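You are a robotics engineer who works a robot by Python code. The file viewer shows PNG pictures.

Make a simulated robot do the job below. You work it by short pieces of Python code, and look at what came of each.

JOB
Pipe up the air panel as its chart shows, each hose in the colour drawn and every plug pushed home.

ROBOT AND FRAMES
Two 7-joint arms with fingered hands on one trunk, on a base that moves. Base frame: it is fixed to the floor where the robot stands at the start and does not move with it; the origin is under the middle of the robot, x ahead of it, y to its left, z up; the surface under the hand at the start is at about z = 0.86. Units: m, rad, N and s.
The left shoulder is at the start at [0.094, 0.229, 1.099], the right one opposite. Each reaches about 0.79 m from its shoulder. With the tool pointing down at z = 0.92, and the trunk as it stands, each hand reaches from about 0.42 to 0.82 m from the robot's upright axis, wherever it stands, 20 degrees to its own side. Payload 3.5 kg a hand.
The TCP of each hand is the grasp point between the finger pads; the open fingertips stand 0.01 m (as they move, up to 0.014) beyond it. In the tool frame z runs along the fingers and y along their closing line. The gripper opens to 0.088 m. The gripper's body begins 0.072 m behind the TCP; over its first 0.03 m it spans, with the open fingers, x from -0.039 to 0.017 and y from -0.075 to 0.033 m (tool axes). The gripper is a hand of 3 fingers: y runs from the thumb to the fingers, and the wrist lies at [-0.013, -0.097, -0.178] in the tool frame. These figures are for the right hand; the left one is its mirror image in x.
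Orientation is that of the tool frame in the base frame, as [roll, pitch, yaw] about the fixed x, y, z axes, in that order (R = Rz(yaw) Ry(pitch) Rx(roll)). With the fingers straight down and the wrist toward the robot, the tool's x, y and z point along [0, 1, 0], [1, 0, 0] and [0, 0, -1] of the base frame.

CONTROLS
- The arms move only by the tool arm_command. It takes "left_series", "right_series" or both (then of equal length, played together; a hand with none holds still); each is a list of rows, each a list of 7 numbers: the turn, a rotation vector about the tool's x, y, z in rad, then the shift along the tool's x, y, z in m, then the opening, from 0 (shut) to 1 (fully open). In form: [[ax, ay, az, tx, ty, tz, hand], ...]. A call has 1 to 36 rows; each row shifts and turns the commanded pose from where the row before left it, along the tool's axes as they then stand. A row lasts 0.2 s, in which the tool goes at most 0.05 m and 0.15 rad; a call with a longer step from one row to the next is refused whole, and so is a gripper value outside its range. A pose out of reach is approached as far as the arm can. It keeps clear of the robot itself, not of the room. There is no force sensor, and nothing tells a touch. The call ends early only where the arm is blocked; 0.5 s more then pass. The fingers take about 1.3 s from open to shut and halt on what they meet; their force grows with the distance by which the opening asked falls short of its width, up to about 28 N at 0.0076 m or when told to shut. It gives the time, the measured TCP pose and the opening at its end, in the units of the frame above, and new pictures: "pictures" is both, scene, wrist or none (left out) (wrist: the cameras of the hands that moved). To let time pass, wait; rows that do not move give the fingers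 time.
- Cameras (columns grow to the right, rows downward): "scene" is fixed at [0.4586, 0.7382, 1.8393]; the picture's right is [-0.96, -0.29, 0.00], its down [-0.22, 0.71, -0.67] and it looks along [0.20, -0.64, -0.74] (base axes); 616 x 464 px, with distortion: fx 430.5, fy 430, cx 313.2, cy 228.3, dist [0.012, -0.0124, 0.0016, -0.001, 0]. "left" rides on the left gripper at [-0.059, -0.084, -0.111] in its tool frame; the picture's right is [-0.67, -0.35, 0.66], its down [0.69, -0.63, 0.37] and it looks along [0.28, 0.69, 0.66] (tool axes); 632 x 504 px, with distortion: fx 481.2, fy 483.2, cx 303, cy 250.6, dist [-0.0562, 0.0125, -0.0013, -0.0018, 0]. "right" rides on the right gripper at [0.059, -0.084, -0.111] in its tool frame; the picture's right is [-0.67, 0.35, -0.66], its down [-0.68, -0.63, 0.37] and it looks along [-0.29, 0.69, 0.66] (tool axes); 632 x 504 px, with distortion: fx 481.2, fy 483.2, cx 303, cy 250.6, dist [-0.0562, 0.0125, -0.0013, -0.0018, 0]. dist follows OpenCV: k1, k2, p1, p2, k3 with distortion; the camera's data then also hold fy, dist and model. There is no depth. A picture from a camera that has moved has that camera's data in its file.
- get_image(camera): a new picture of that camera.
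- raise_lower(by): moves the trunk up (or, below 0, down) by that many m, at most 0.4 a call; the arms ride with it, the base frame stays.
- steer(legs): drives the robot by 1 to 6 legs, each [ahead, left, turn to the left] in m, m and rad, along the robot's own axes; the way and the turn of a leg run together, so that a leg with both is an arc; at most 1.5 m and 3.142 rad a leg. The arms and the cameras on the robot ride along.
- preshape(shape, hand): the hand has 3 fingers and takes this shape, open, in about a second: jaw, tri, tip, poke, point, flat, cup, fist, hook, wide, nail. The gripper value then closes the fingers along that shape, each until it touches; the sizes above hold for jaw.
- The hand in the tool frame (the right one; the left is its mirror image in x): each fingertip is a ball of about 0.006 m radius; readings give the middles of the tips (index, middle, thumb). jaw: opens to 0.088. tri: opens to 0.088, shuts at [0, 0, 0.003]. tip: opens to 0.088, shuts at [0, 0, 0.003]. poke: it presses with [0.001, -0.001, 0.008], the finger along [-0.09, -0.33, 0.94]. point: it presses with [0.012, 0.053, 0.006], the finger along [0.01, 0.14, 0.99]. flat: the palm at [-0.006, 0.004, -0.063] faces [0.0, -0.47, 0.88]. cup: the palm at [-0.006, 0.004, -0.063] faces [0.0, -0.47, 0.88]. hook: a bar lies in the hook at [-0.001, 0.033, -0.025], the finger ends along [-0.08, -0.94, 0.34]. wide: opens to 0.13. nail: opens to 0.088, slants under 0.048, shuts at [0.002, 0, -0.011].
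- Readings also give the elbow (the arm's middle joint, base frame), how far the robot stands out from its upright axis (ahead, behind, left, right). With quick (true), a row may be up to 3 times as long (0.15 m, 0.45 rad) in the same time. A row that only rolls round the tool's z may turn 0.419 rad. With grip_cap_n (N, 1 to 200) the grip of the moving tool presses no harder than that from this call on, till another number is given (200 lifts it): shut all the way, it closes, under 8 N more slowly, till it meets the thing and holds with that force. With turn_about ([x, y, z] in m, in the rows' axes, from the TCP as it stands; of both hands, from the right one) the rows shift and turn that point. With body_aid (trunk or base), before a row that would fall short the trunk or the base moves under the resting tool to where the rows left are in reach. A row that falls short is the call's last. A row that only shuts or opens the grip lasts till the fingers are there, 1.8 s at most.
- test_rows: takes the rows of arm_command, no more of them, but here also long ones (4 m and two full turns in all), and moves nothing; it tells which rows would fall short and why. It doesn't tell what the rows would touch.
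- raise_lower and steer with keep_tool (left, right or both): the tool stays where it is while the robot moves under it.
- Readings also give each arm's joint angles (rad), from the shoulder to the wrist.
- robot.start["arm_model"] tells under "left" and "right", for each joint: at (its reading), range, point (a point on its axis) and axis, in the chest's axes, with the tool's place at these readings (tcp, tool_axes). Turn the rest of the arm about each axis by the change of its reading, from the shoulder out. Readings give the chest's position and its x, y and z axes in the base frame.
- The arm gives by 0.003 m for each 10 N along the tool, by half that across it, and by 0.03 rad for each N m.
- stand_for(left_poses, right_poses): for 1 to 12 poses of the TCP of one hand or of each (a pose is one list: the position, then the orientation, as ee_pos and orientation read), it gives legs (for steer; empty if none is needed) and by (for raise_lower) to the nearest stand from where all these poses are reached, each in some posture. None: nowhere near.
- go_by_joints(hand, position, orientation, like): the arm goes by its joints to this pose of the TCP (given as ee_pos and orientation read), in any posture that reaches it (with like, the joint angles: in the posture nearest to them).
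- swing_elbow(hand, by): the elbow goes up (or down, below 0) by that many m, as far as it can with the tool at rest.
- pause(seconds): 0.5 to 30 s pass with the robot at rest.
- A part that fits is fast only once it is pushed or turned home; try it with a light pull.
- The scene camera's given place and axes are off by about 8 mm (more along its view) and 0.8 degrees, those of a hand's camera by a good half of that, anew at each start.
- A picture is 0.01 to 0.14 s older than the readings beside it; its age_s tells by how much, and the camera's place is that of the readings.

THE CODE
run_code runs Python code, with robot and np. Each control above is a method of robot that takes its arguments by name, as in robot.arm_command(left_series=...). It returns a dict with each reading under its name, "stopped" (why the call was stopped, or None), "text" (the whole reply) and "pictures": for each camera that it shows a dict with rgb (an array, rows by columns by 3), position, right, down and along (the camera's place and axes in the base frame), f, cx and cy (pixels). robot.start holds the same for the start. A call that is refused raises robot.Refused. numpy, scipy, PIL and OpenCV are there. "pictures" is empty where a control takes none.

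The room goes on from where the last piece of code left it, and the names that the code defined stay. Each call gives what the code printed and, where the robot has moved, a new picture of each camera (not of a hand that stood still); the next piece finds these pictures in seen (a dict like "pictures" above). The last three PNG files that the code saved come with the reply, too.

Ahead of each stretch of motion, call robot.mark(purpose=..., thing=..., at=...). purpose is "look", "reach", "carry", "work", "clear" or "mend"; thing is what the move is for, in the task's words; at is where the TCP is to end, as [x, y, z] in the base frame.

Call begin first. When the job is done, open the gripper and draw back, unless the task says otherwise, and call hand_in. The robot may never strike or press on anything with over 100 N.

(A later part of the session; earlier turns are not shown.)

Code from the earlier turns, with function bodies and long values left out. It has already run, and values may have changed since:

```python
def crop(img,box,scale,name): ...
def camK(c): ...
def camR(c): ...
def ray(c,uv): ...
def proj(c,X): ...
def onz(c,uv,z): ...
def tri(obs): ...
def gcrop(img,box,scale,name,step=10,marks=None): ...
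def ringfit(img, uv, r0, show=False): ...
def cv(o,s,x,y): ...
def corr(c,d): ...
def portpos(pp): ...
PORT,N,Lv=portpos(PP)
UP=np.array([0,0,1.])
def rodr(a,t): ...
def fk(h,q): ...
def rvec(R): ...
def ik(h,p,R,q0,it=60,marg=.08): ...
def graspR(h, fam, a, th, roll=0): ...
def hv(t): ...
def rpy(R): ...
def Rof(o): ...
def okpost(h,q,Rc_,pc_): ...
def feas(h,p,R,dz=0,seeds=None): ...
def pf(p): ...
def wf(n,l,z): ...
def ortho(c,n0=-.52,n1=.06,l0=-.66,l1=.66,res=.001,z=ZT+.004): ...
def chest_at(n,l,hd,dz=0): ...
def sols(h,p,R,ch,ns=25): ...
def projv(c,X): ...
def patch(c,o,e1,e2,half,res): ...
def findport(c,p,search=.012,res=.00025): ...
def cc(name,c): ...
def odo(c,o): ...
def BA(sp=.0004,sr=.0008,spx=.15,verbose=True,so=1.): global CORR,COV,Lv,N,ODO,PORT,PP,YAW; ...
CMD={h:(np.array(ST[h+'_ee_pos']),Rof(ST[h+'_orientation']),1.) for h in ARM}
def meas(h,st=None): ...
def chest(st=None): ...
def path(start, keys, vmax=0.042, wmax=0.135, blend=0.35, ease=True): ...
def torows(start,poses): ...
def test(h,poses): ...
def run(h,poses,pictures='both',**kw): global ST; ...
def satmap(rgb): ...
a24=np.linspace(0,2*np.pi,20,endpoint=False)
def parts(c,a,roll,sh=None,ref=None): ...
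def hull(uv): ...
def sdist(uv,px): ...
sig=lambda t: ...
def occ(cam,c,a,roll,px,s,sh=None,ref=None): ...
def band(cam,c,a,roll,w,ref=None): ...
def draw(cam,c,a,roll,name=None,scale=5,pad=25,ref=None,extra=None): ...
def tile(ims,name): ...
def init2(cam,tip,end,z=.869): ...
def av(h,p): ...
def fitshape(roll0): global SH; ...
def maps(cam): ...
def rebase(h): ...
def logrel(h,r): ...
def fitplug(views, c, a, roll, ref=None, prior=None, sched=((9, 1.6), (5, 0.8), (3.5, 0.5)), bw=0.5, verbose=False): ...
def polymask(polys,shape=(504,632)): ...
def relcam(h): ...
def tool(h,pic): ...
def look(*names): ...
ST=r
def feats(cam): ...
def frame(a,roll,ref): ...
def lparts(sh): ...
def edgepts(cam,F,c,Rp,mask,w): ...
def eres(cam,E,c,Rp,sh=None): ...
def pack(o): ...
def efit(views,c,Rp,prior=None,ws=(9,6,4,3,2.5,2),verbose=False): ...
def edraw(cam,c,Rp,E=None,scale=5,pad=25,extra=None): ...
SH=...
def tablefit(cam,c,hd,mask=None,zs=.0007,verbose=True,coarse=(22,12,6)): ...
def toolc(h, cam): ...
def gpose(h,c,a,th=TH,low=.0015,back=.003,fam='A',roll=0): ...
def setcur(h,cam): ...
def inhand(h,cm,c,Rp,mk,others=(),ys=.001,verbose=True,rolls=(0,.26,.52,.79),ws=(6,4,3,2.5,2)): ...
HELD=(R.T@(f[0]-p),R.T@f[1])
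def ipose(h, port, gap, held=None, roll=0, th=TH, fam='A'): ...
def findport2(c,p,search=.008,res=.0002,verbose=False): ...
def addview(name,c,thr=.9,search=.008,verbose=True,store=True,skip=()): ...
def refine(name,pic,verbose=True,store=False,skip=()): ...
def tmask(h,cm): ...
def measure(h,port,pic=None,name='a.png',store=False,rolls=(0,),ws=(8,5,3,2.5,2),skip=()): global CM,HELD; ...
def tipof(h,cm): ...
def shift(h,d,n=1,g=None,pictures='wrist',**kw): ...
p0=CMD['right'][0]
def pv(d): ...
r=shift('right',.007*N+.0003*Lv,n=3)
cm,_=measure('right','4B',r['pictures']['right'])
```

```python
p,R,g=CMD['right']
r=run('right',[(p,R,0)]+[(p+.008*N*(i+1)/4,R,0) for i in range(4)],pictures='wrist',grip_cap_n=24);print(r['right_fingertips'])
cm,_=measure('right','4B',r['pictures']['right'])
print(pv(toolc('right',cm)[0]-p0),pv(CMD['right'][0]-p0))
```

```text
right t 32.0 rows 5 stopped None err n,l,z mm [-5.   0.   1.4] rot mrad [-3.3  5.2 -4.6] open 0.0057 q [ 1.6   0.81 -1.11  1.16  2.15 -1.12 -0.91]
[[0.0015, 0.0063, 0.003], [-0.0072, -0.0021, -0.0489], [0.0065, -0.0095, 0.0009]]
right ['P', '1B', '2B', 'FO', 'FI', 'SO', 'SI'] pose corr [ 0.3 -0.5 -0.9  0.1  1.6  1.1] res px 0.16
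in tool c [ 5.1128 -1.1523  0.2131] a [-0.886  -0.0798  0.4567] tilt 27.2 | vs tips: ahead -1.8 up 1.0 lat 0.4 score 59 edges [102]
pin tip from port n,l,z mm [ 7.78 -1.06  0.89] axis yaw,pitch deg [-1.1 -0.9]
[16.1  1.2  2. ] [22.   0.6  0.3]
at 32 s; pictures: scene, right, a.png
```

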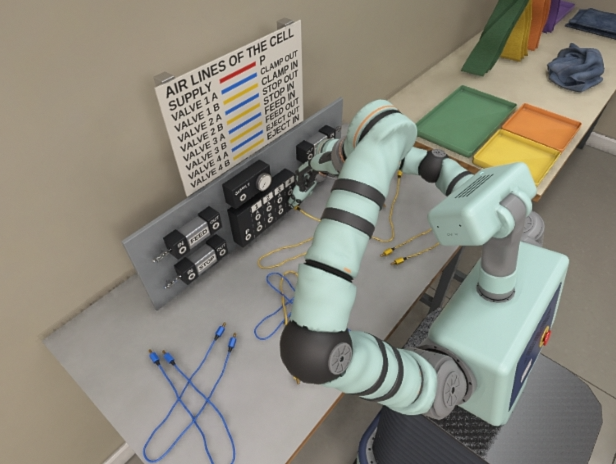

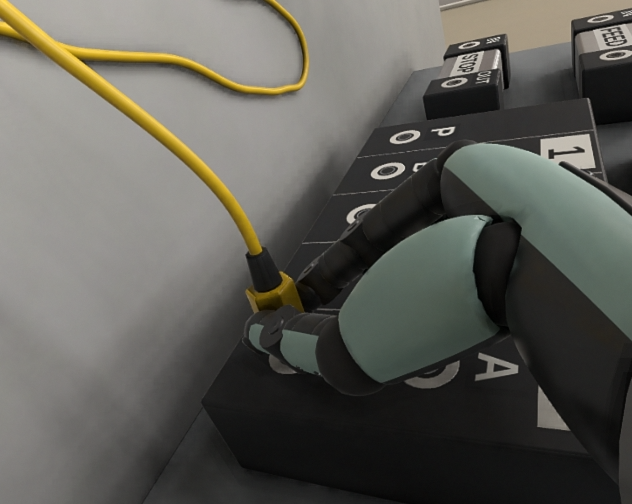

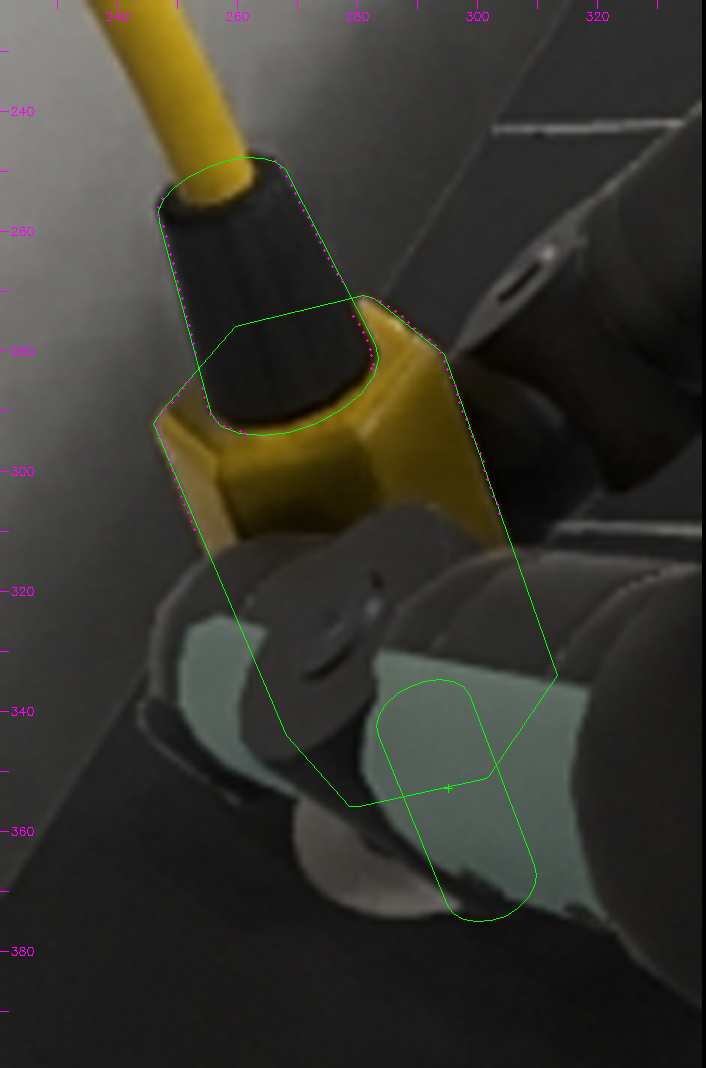

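```python
V=look('left','scene')
cl=refine('left',V['left']);p,R=toolc('right',cm)
a=edraw(cl,p+R@HELD[0],R@HELD[1],None,8,40)
b=edraw(cc('scene',V['scene']),p+R@HELD[0],R@HELD[1],None,12,25)
tile([a,b],'a.png')
gcrop(r['pictures']['right']['rgb'],(200,200,500,440),4,'b.png',marks=projv(cm,p+np.array(ST['right_fingertips'])@R.T))
print(ST['text'])
```

```text
left ['P', 'S', '1A', '1B', '2A', '2B', '3A', '3B', 'FO', 'FI', 'SO', 'SI'] pose corr [-0.2 -0.3 -0.4 -0.1  1.1  0.7] res px 0.1
time: 32.0
left_ee_pos: [0.5954, 0.204, 1.32]
left_orientation: [3.139, 0.0, 1.185]
left_opening: 0.0878
left_shape: jaw
left_fingertips: [[-0.0052, 0.0487, 0.002], [0.0085, 0.0504, 0.0031], [0.0001, -0.0505, 0.0006]]
left_joint angles: [2.84, 1.248, -1.428, 1.649, 2.854, -2.349, 1.93]
left_elbow: [0.5293, 0.4873, 1.3333]
right_ee_pos: [0.7939, -0.142, 0.9262]
right_orientation: [-3.142, 0.458, 2.808]
right_opening: 0.0057
right_shape: tip
right_fingertips: [[0.0015, 0.0063, 0.003], [-0.0072, -0.0021, -0.0489], [0.0065, -0.0095, 0.0009]]
right_joint angles: [1.597, 0.808, -1.107, 1.155, 2.15, -1.119, -0.906]
right_elbow: [0.4168, -0.2645, 1.0713]
right joints allow a turn about the tool's z of: [0.524, -0.698]
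trunk travel left (down, up): [-0.155, 0.3]
robot x, y, heading: [0.1912, 0.2034, -0.388]
stands out: [0.696, 0.243, 0.455, 0.417]
chest position: [0.2289, 0.188, 1.0748]
chest axes: [[0.9007, -0.368, -0.2309], [0.3783, 0.9257, 0.0005], [0.2136, -0.0878, 0.973]]
at 32 s; pictures: a.png, b.png
```

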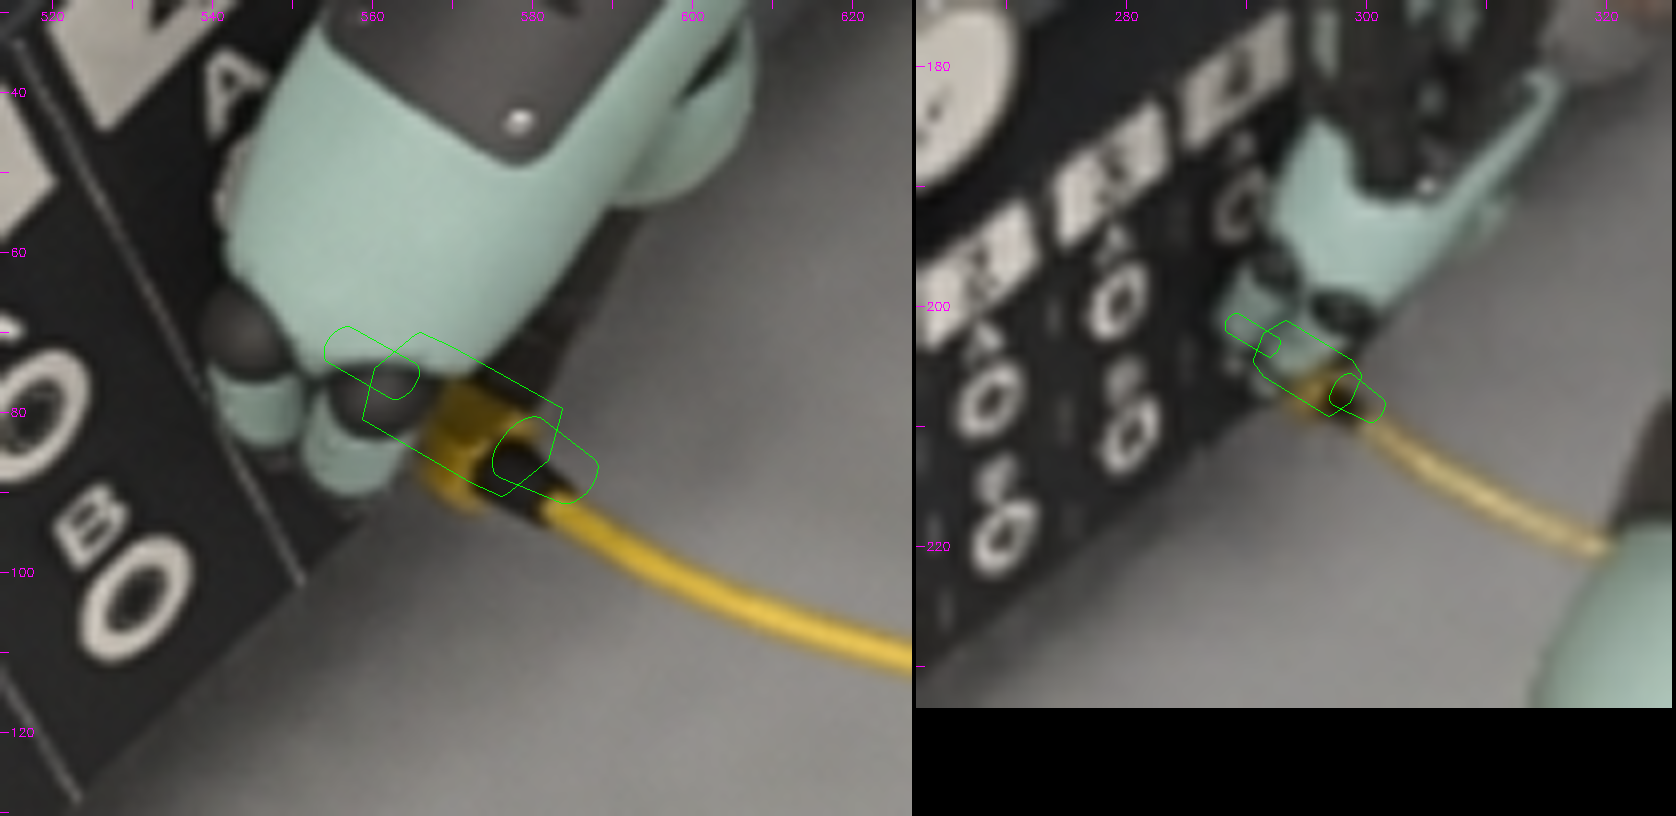

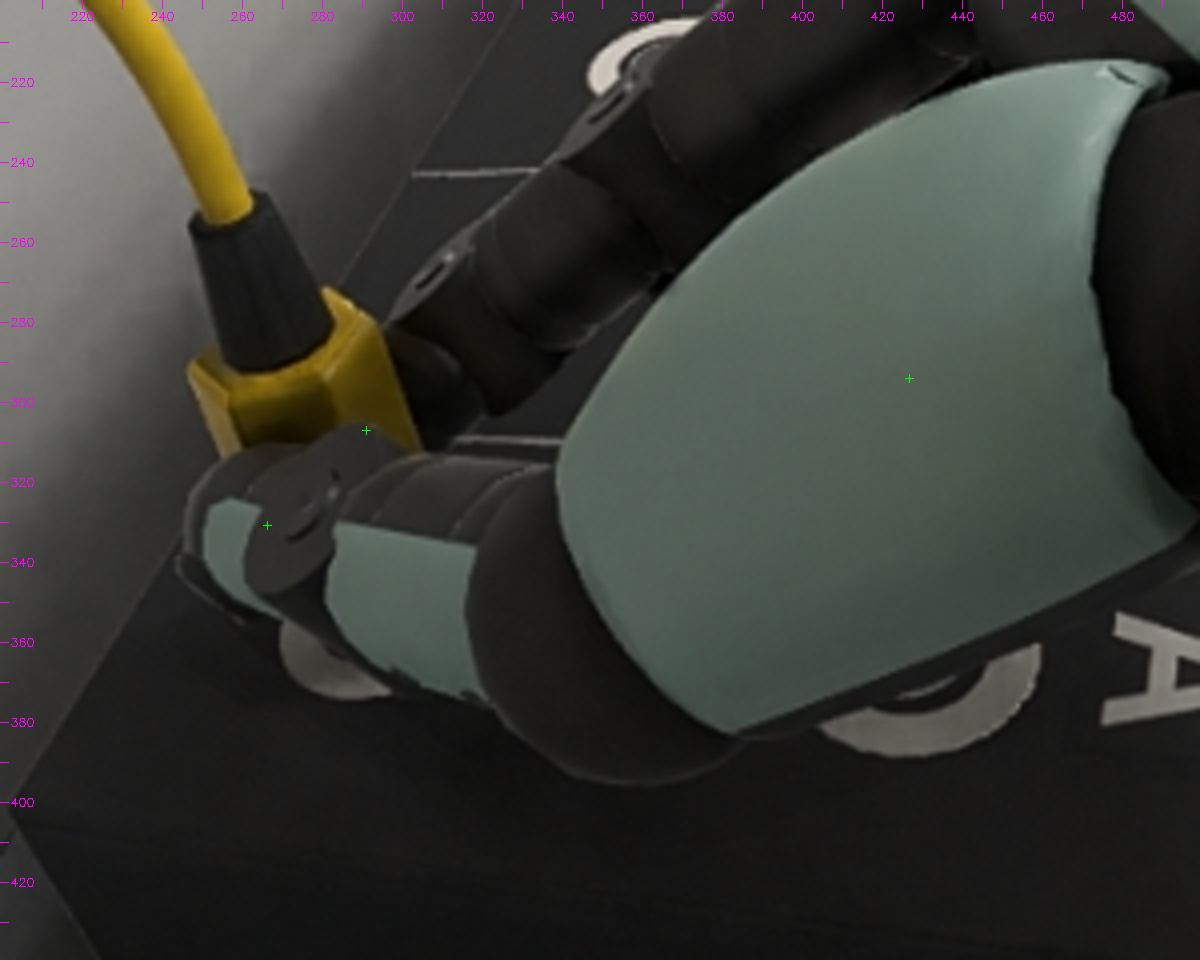

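```python
mkl=polymask([[(520,20),(632,20),(632,45),(590,52),(583,68),(574,77),(568,77),(566,86),(560,95),(520,95)]])
c_,R_=p+R@HELD[0],R@HELD[1]
d_=c_-cm['position'];d_/=np.linalg.norm(d_)
mk=tmask('right',cm)
for s_ in (.004,):
    f=efit([(cm,mk,1),(cl,mkl,3)],c_+s_*d_,R_,ws=(3,2.5,2,1.5),verbose=True);a=f[1][:,0]
    print('tip',pv(f[0]+a*(SH[1]/2+SH[3])-PORT['4B']),'centre',pv(f[0]-PORT['4B']),np.degrees([a@Lv,a[2]]),R.T@(f[0]-p))
Rax=frame(N,0,UP)
ims=[edraw(cl,f[0],f[1],f[2][1],10,15),edraw(cm,f[0],f[1],f[2][0],5,10)]
tile(ims,'a.png')
ro=np.arcsin(f[1][2,1]);
tile([edraw(c__,PORT['4B']-N*(SH[1]/2+g_),frame(N,ro,UP),None,s__,12) for g_ in (0,.003) for c__,s__ in ((cl,8),(cm,4))],'b.png')
```

```text
edges [120, 31] rms [0.29, 0.54]
tip [ 9.5  0.5 -0.1] centre [-17.1   1.9  -0.5] [-2.9759  0.9217] [0.0042 0.0011 0.0027]
at 32 s; pictures: a.png, b.png
```

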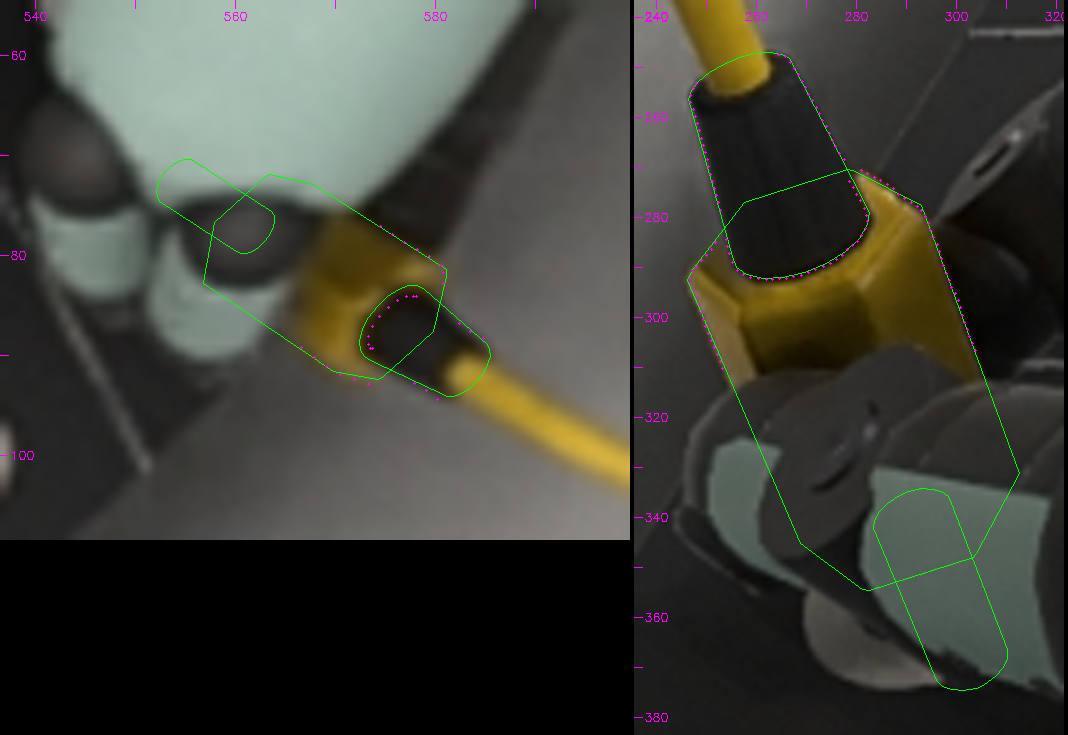

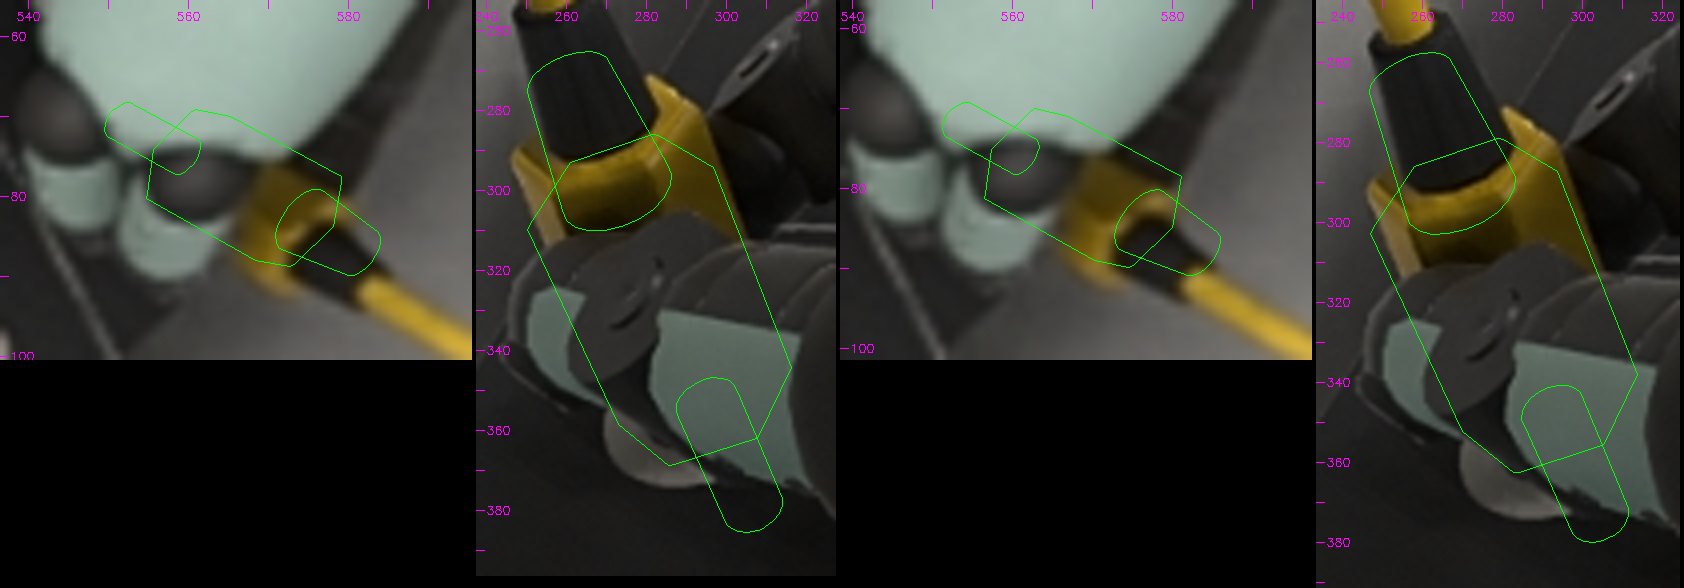

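```python
HELD=(R.T@(f[0]-p),R.T@f[1])
def both(port,pic):
    global HELD
    cm=refine('right',pic,verbose=False);cl=refine('left',look('left')['left'],verbose=False);p,R=toolc('right',cm)
    f1=inhand('right',cm,p+R@HELD[0],R@HELD[1],tmask('right',cm),rolls=(0,),ws=(8,5,3,2.5,2),ys=.01)
    f=efit([(cm,tmask('right',cm),1),(cl,mkl,3)],f1[0],f1[1],ws=(4,3,2.5,2,1.5),verbose=True)
    for g in (f1,f):
        a=g[1][:,0];print('tip',pv(g[0]+a*(SH[1]/2+SH[3])-PORT[port]),'centre',pv(g[0]-PORT[port]),np.degrees([a@Lv,a[2]]),R.T@(g[0]-p)*1e3)
    HELD=(R.T@(f[0]-p),R.T@f[1]);tile([edraw(cl,f[0],f[1],f[2][1],10,15),edraw(cm,f[0],f[1],f[2][0],5,10)],'a.png')
    print('hand',pv(p-p0),'cmd',pv(CMD['right'][0]-p0));return cm
r=shift('right',-.002*N-.003*Lv-.0007*UP,n=2)
cm=both('4B',r['pictures']['right'])
```

```text
right t 32.8 rows 2 stopped None err n,l,z mm [-3.1  2.7  1.9] rot mrad [-3.7  3.2 -5.5] open 0.0056 q [ 1.62  0.83 -1.14  1.18  2.17 -1.09 -0.91]
[ 1.5  6.3  3.   7.3 -8.6  1.1]
in tool c [4.2218 1.7191 2.8824] a [-0.8946 -0.0918  0.4373] tilt 25.9 | vs tips: ahead 0.3 up -0.7 lat 2.9 score 79 edges [115]
edges [115, 32] rms [0.27, 0.57]
tip [ 9.9  1.4 -0.8] centre [-16.8   2.2  -1. ] [-1.7198  0.3497] [4.2218 1.7191 2.8824]
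tip [ 9.5 -0.1  0.1] centre [-17.1   1.5  -0.5] [-3.3007  1.2391] [4.3735 1.0052 2.3053]
hand [16.4  0.9  1.7] cmd [20.  -2.4 -0.4]
at 33 s; pictures: scene, a.png
```

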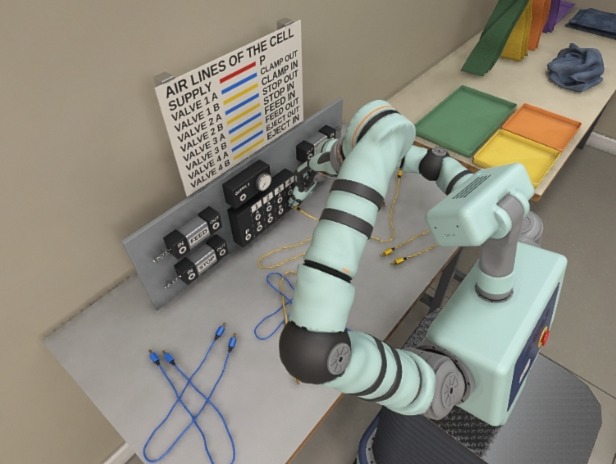

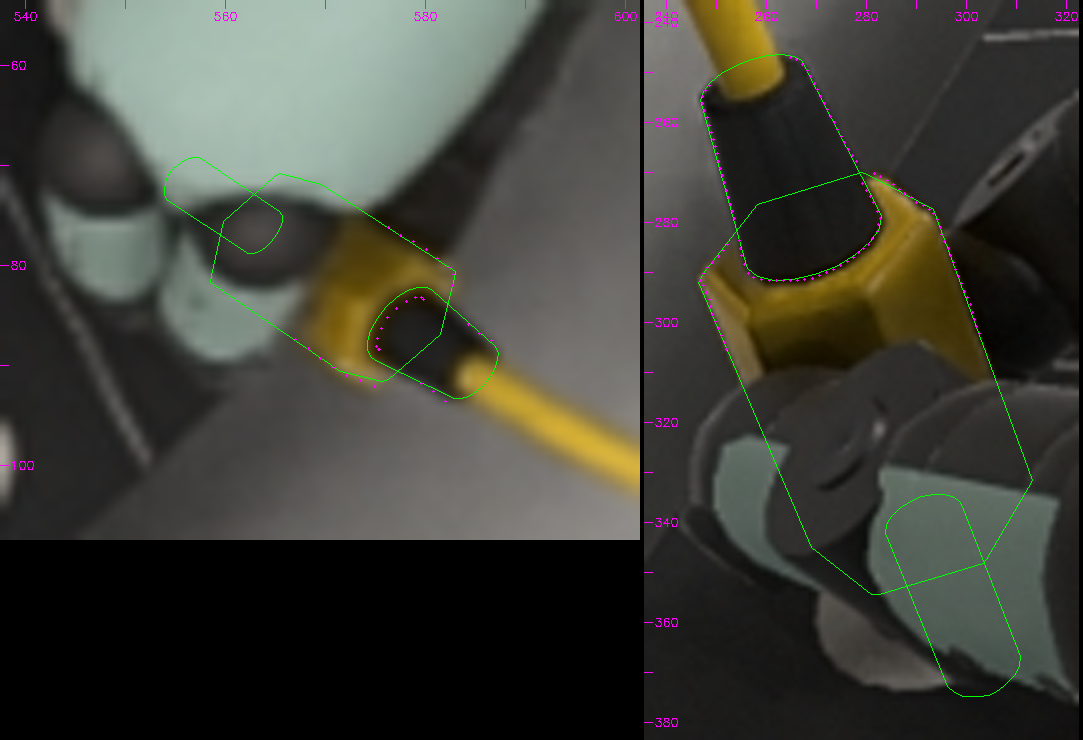

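```python
robot.mark(purpose='mend',thing='yellow plug that stopped short in VALVE 4 B',at=list(p0+.011*N))
p,R,g=CMD['right'];pn=p0+.011*N+.0003*UP-.0005*Lv
r=run('right',[((p+pn)/2,R,0),(pn,R,0)],pictures='wrist');print(r['right_fingertips']);cm=both('4B',r['pictures']['right'])
r=run('right',[(pn,R,.42)],pictures='wrist');print(r['right_fingertips'])
V=look('left','right')
gcrop(V['right']['rgb'],(220,230,380,420),5,'b.png')
gcrop(V['left']['rgb'],(520,40,610,110),10,'c.png')
```

```text
right t 33.4 rows 2 stopped None err n,l,z mm [2.3 0.4 0.7] rot mrad [-0.2 -1.8 -0.1] open 0.0053 q [ 1.61  0.86 -1.15  1.23  2.15 -1.07 -0.88]
[[0.0015, 0.0063, 0.003], [-0.0072, -0.0021, -0.0489], [0.0041, -0.0091, 0.0019]]
in tool c [1.6166 1.4425 3.214 ] a [-0.893  -0.0384  0.4483] tilt 26.6 | vs tips: ahead 1.3 up -0.2 lat 2.8 score 74 edges [114]
edges [116, 32] rms [0.28, 0.6]
tip [ 9.3  1.8 -1. ] centre [-17.4   1.3  -1. ] [ 0.9706 -0.0798] [1.6166 1.4425 3.214 ]
tip [ 9.3  1.2 -0.4] centre [-17.3   1.2  -0.8] [0.013  0.8629] [1.5446 1.2825 3.1036]
hand [13.2  0.2  0.8] cmd [11.  -0.5  0.3]
right t 34.9 rows 1 stopped None err n,l,z mm [ 0.2 -0.5  0.9] rot mrad [-0.4 -0.8 -2.8] open 0.0369 q [ 1.61  0.86 -1.15  1.24  2.15 -1.07 -0.88]
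[[-0.0004, 0.0237, 0.0028], [-0.0071, -0.0026, -0.0398], [0.0013, -0.0254, 0.0018]]
at 35 s; pictures: scene, right, a.png, b.png, c.png
```

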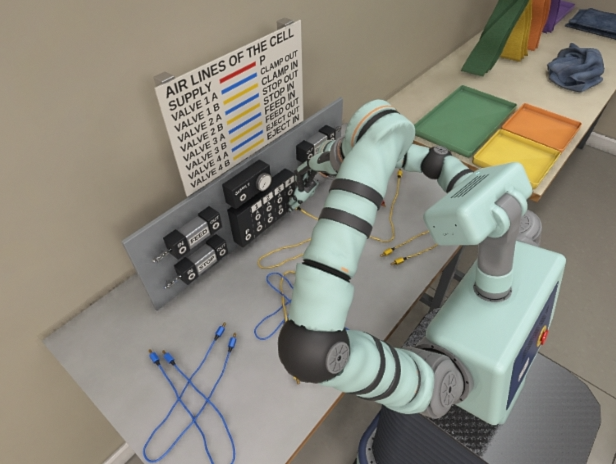

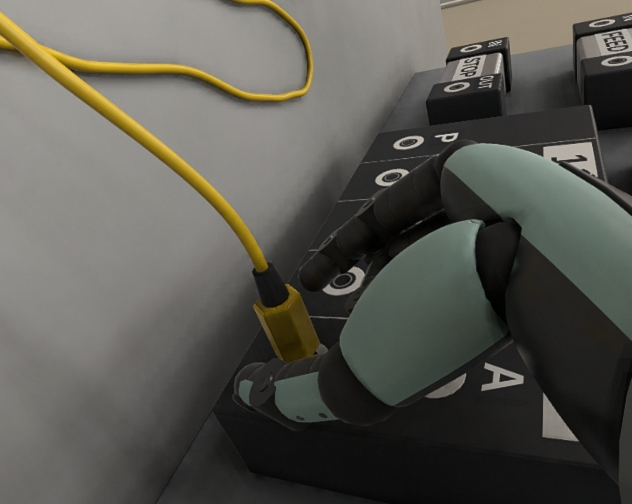

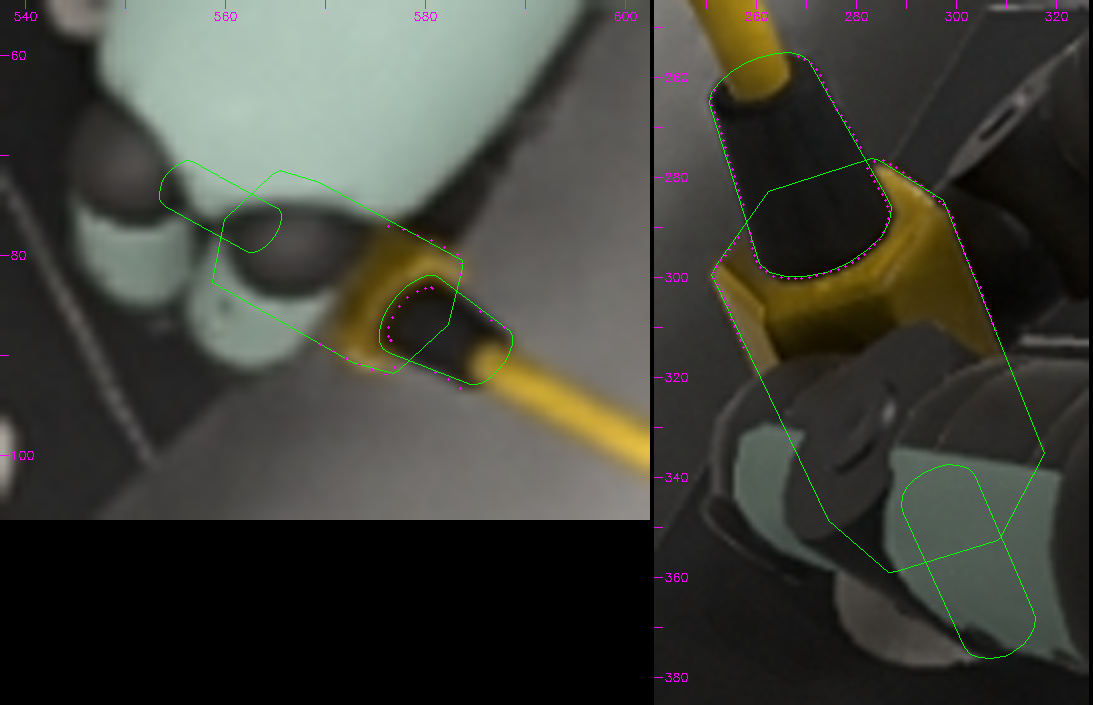

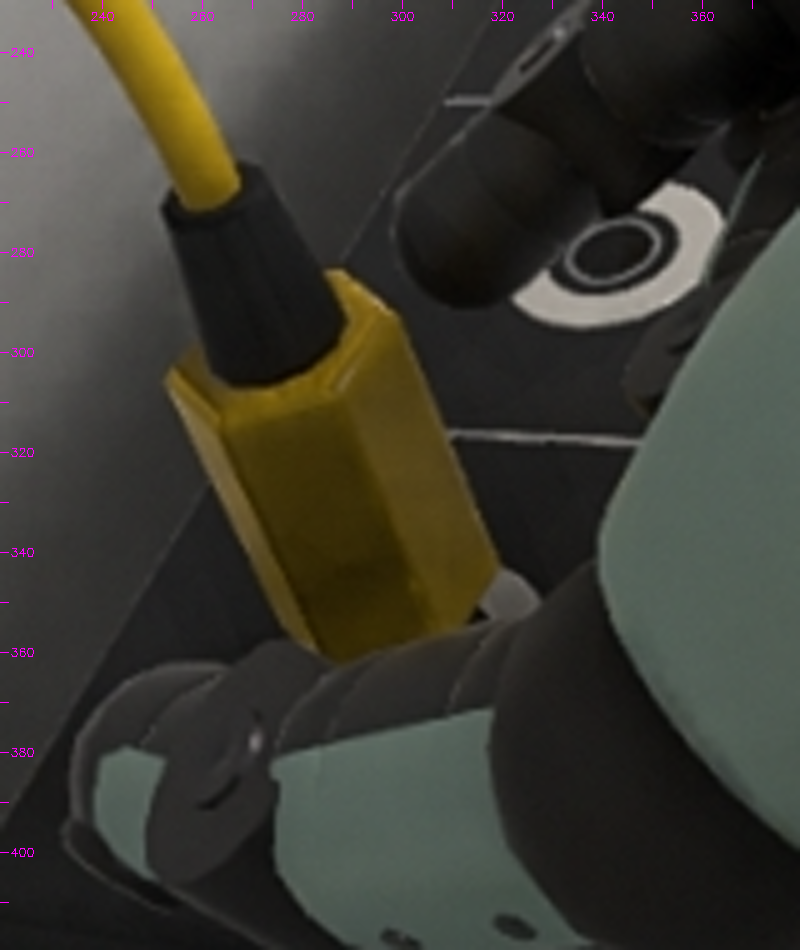

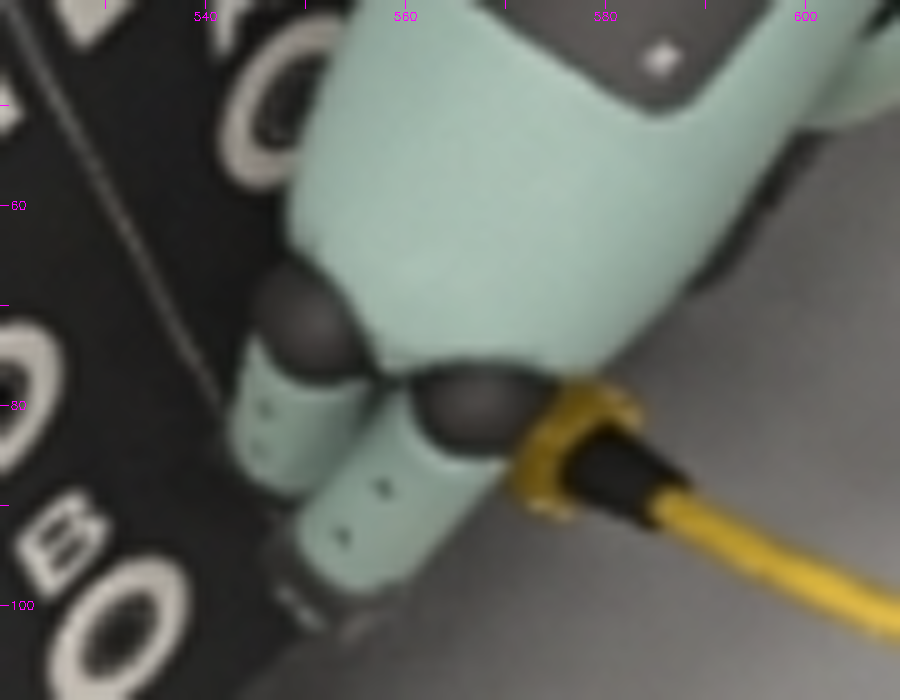

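```python
cm=refine('right',V['right']);cl=refine('left',V['left']);p,R=toolc('right',cm)
mk=polymask([[(230,385),(245,360),(275,355),(290,359),(320,351),(340,338),(400,420),(300,430),(235,410)]])
mkl2=polymask([[(520,20),(632,20),(632,45),(590,62),(581,76),(574,78),(571,86),(565,100),(520,100)]])
for vs in ([(cm,mk,1)],[(cm,mk,1),(cl,mkl2,3)]):
    f=efit(vs,p+R@HELD[0],R@HELD[1],ws=(6,4,3,2.5,2,1.5),verbose=True);a=f[1][:,0]
    print('tip',pv(f[0]+a*(SH[1]/2+SH[3])-PORT['4B']),'centre',pv(f[0]-PORT['4B']),np.degrees([a@Lv,a[2]]),R.T@(f[0]-p)*1e3)
tile([edraw(cm,f[0],f[1],f[2][0],6,20,extra=projv(cm,PORT['4B']+.0096*(np.cos(a24)[:,None]*Lv+np.sin(a24)[:,None]*UP))),edraw(cl,f[0],f[1],f[2][1],10,15)],'a.png')
```

```text
right ['P', '1B', '3B', 'FO', 'FI', 'SO', 'SI'] pose corr [-0.2  0.1 -0.   0.8 -0.3 -0.3] res px 0.09
left ['P', 'S', '1A', '1B', '2A', '2B', '3A', '3B', '4A', 'FO', 'FI', 'SO', 'SI'] pose corr [ 0.2 -0.1 -0.   0.5  1.9  0.7] res px 0.08
edges [167] rms [0.22]
tip [ 8.8 -0.7  0.6] centre [-17.8  -0.3  -0.1] [-0.7293  1.4316] [-0.0335 -0.5107  2.9614]
edges [166, 27] rms [0.25, 0.59]
tip [ 9.2 -0.3  0.3] centre [-17.4   0.2  -0.5] [-0.9925  1.8063] [-0.2616  0.0009  3.5435]
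at 35 s; pictures: a.png
```

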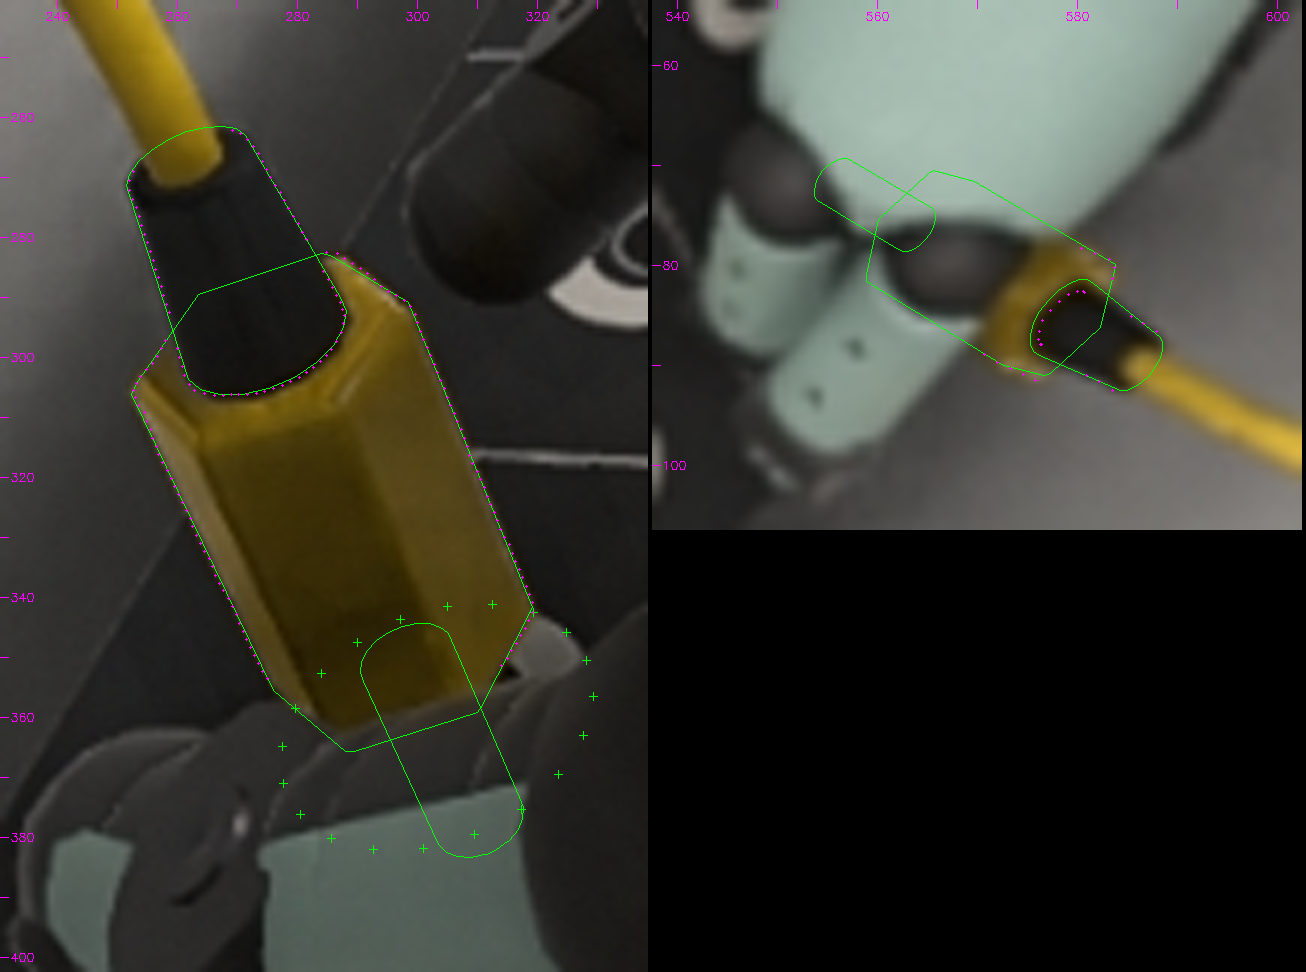

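```python
PL4=(f[0],f[1]);setcur('right',cm)
th2=np.radians(55);R2=graspR('right','A',N,th2)
tipc=PORT['4B']+N*(-.0174-.012-.006);p2=tipc-R2@[0,0,.0035]
ps=path(CMD['right'],[(p2,R2,.3)]);print(len(ps),test('right',ps+[(p2+.015*N,R2,0)])['text'][:40])
robot.mark(purpose='mend',thing='grip the yellow plug behind its shoulder to push it home',at=list(p2))
r=run('right',ps,pictures='wrist');logrel('right',r);print(r['right_fingertips'])
cm=refine('right',r['pictures']['right']);p,R=toolc('right',cm);print(pv(p+R@[0,0,.0035]-PORT['4B']))
tile([edraw(cm,*PL4,None,5,50)],'a.png')
```

```text
5 every row is in reach
right fingertips a
right t 36.3 rows 5 stopped None err n,l,z mm [-1.   0.1 -0.2] rot mrad [4.4 0.9 4.2] open 0.0271 q [ 1.42  1.03 -1.13  1.75  1.12 -0.61 -0.43]
[[-0.0003, 0.0185, 0.0032], [-0.0071, -0.0026, -0.0398], [0.0004, -0.0201, 0.0024]]
right ['P', '1B', '2B', '3B', '4A', 'FO', 'FI', 'SO', 'SI'] pose corr [ 0.7 -0.5  0.2  0.3  0.   1.9] res px 0.2
[-35.8  -0.9   0.8]
at 36 s; pictures: scene, right, a.png
```

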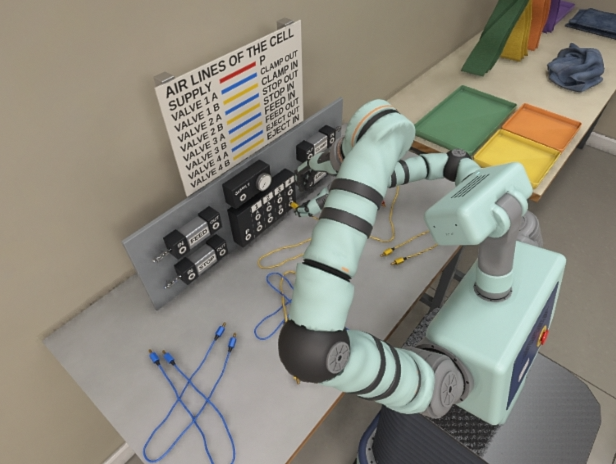

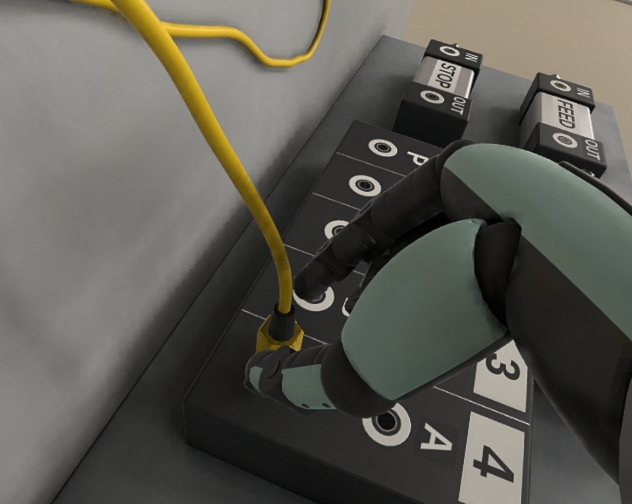

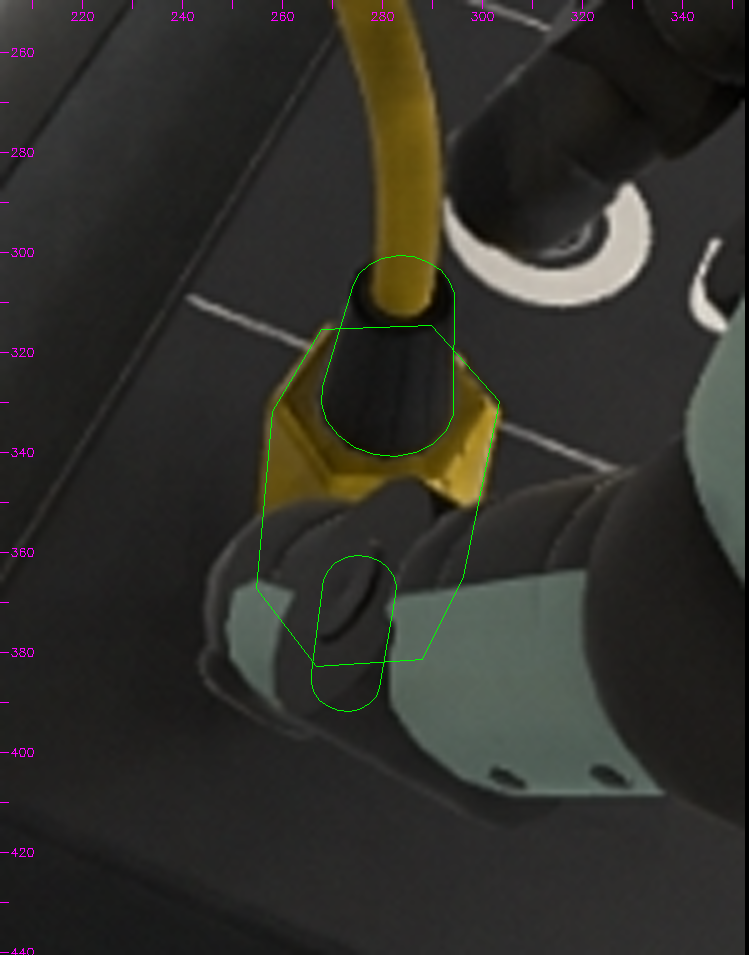

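```python
setcur('right',cm);p,R,g=CMD['right'];pn=p+.0009*Lv-.0008*UP
r=run('right',[(pn,R,.15),(pn,R,0),(pn,R,0),(pn,R,0),(pn,R,0)],pictures='wrist',grip_cap_n=12);print(r['right_fingertips'])
cm=refine('right',r['pictures']['right']);p,R=toolc('right',cm);print(pv(p+R@[0,0,.0035]-PORT['4B']))
tile([edraw(cm,*PL4,None,6,30)],'a.png');p0=p
```

```text
right t 38.8 rows 5 stopped None err n,l,z mm [ 0.1 -2.6 -0.1] rot mrad [ 1.6 -0.6 -0.3] open 0.0033 q [ 1.42  1.03 -1.13  1.75  1.12 -0.61 -0.42]
[[0.0055, 0.0071, 0.0043], [-0.0073, -0.0026, -0.0477], [-0.0004, -0.007, 0.0021]]
right ['P', '1B', '3B', '4A', 'FO', 'FI', 'SO', 'SI'] pose corr [ 0.7  0.6  0.3  0.6 -0.1  1.8] res px 0.08
[-35.6  -0.1  -0.9]
at 39 s; pictures: scene, right, a.png
```

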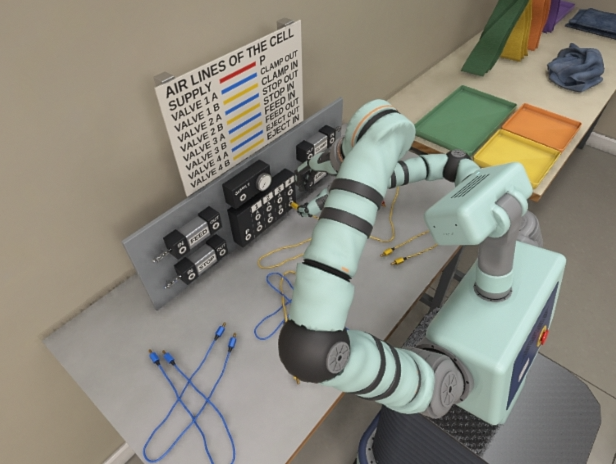

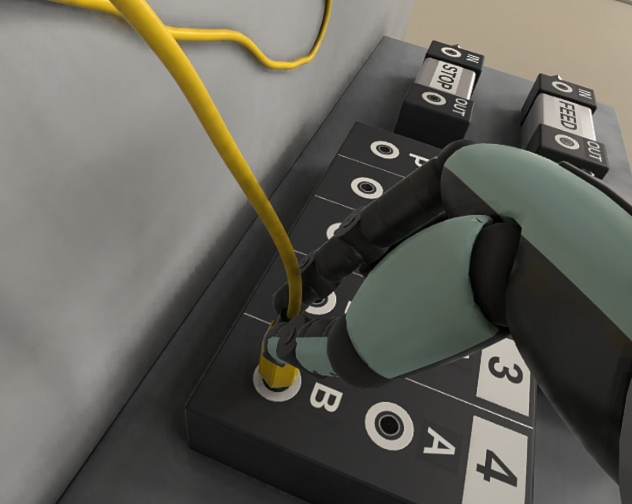

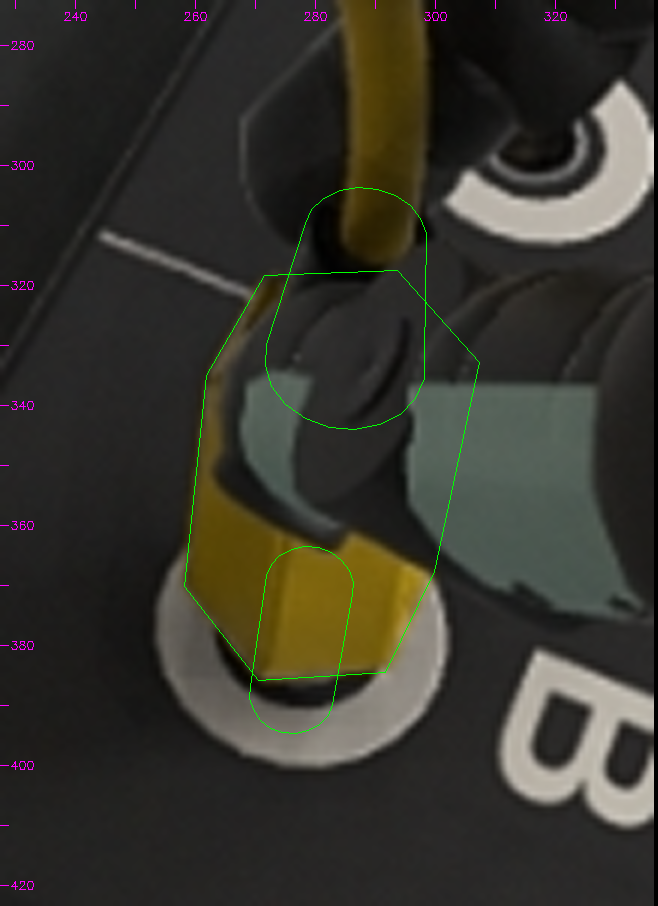

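```python
def gapfit(h,port,cm,Rp0,mask=None,g0=.005,draw_=True,name='a.png'):
    pr=lambda cc_,a:np.r_[(cc_-PORT[port])@Lv/.0003,(cc_-PORT[port])[2]/.0003,a@Lv/.015,a[2]/.015]*2
    best=None
    for g in (g0,g0-.0025,g0-.005):
        f=efit([(cm,mask,1)],PORT[port]-N*(SH[1]/2+g),Rp0,prior=pr,ws=(4,3,2));E=f[2][0]
        s=np.sum(np.exp(-(eres(cm,E,f[0],f[1])/.5)**2)*E['w']) if E['n'] else 0
        if best is None or s>best[0]: best=(s,f)
    f=best[1];gap=-((f[0]-PORT[port])@N)-SH[1]/2;print('gap mm %.1f'%(gap*1e3),'score',round(best[0]),pv(f[0]-PORT[port]))
    im=edraw(cm,f[0],f[1],f[2][0],6,25)
    if name: tile([im],name)
    return gap,f,im
mkb=polymask([[(262,300),(330,300),(330,380),(302,368),(287,361),(283,366),(262,354)]])
gapfit('right','4B',cm,PL4[1],mkb,name=None)
robot.mark(purpose='work',thing='push the yellow plug home in VALVE 4 B',at=list(CMD['right'][0]+.009*N))
r=shift('right',.009*N,n=4)
cm=refine('right',r['pictures']['right']);p,R=toolc('right',cm);print(pv(p-p0))
g=gapfit('right','4B',cm,PL4[1],mkb)
```

```text
gap mm 5.6 score 29 [-17.6  -0.1  -0.2]
right t 40.2 rows 4 stopped None err n,l,z mm [-5.9 -0.8  1.8] rot mrad [ 1.8  4.4 -0.9] open 0.0019 q [ 1.43  1.02 -1.14  1.72  1.14 -0.6  -0.46]
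[ 5.5  7.1  4.3  0.  -7.3  2.3]
right ['P', '1B', '3B', '4A', 'FO', 'FI', 'SO', 'SI'] pose corr [ 0.2  1.1  0.4 -0.8 -1.   0.5] res px 0.09
[3.3 0.6 1.1]
gap mm 4.7 score 32 [-16.7   0.    0.1]
at 40 s; pictures: scene, right, a.png
```

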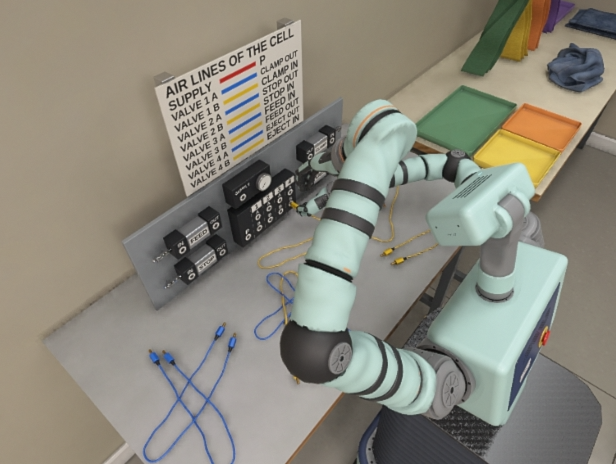

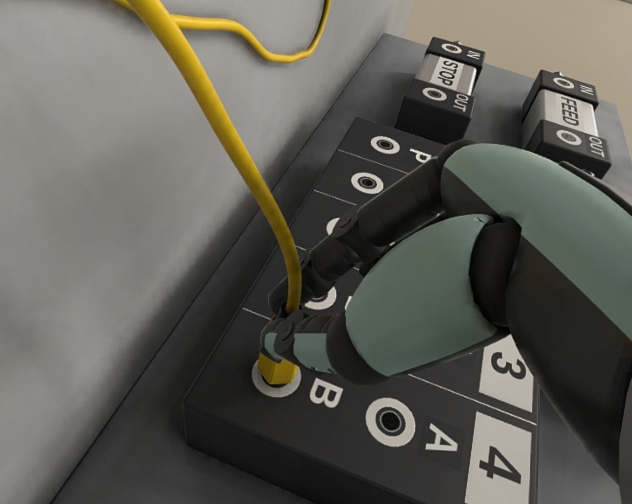

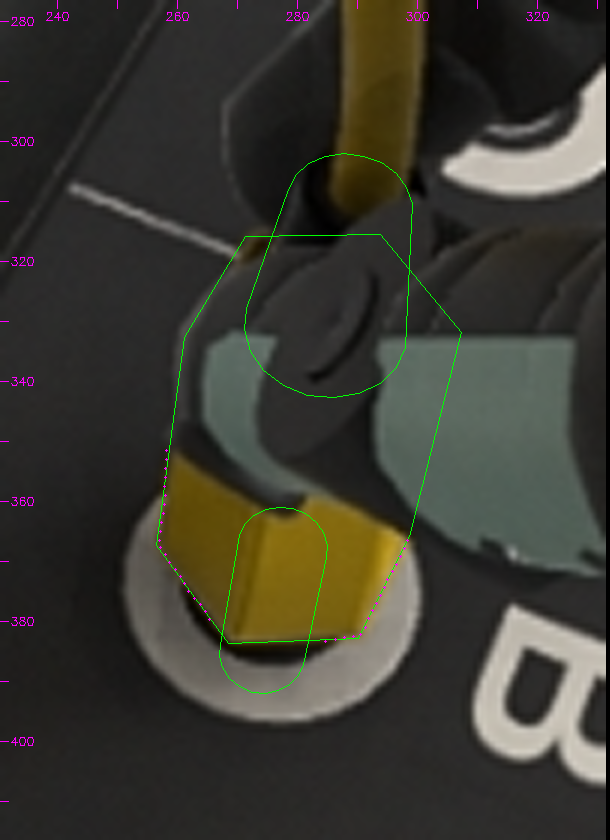

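```python
r=shift('right',.004*N-.0005*UP,n=2)
cm=refine('right',r['pictures']['right']);p,R=toolc('right',cm);print(pv(p-p0),pv(CMD['right'][0]-p0))
g=gapfit('right','4B',cm,PL4[1],mkb)
```

```text
right t 41.0 rows 2 stopped None err n,l,z mm [-5.3 -1.8 -0.2] rot mrad [ 1.8  4.4 -0.9] open 0.0019 q [ 1.46  1.02 -1.18  1.7   1.16 -0.57 -0.46]
[ 5.5  7.1  4.3  0.  -7.3  2.3]
right ['P', '1B', '4A', 'FO', 'FI', 'SO', 'SI'] pose corr [ 1.   0.7  0.5 -1.   1.1  1.4] res px 0.08
[ 7.6 -0.5  0.5] [12.8  0.1  0.5]
gap mm 0.5 score 29 [-12.5  -0.   -0. ]
at 41 s; pictures: scene, right, a.png
```

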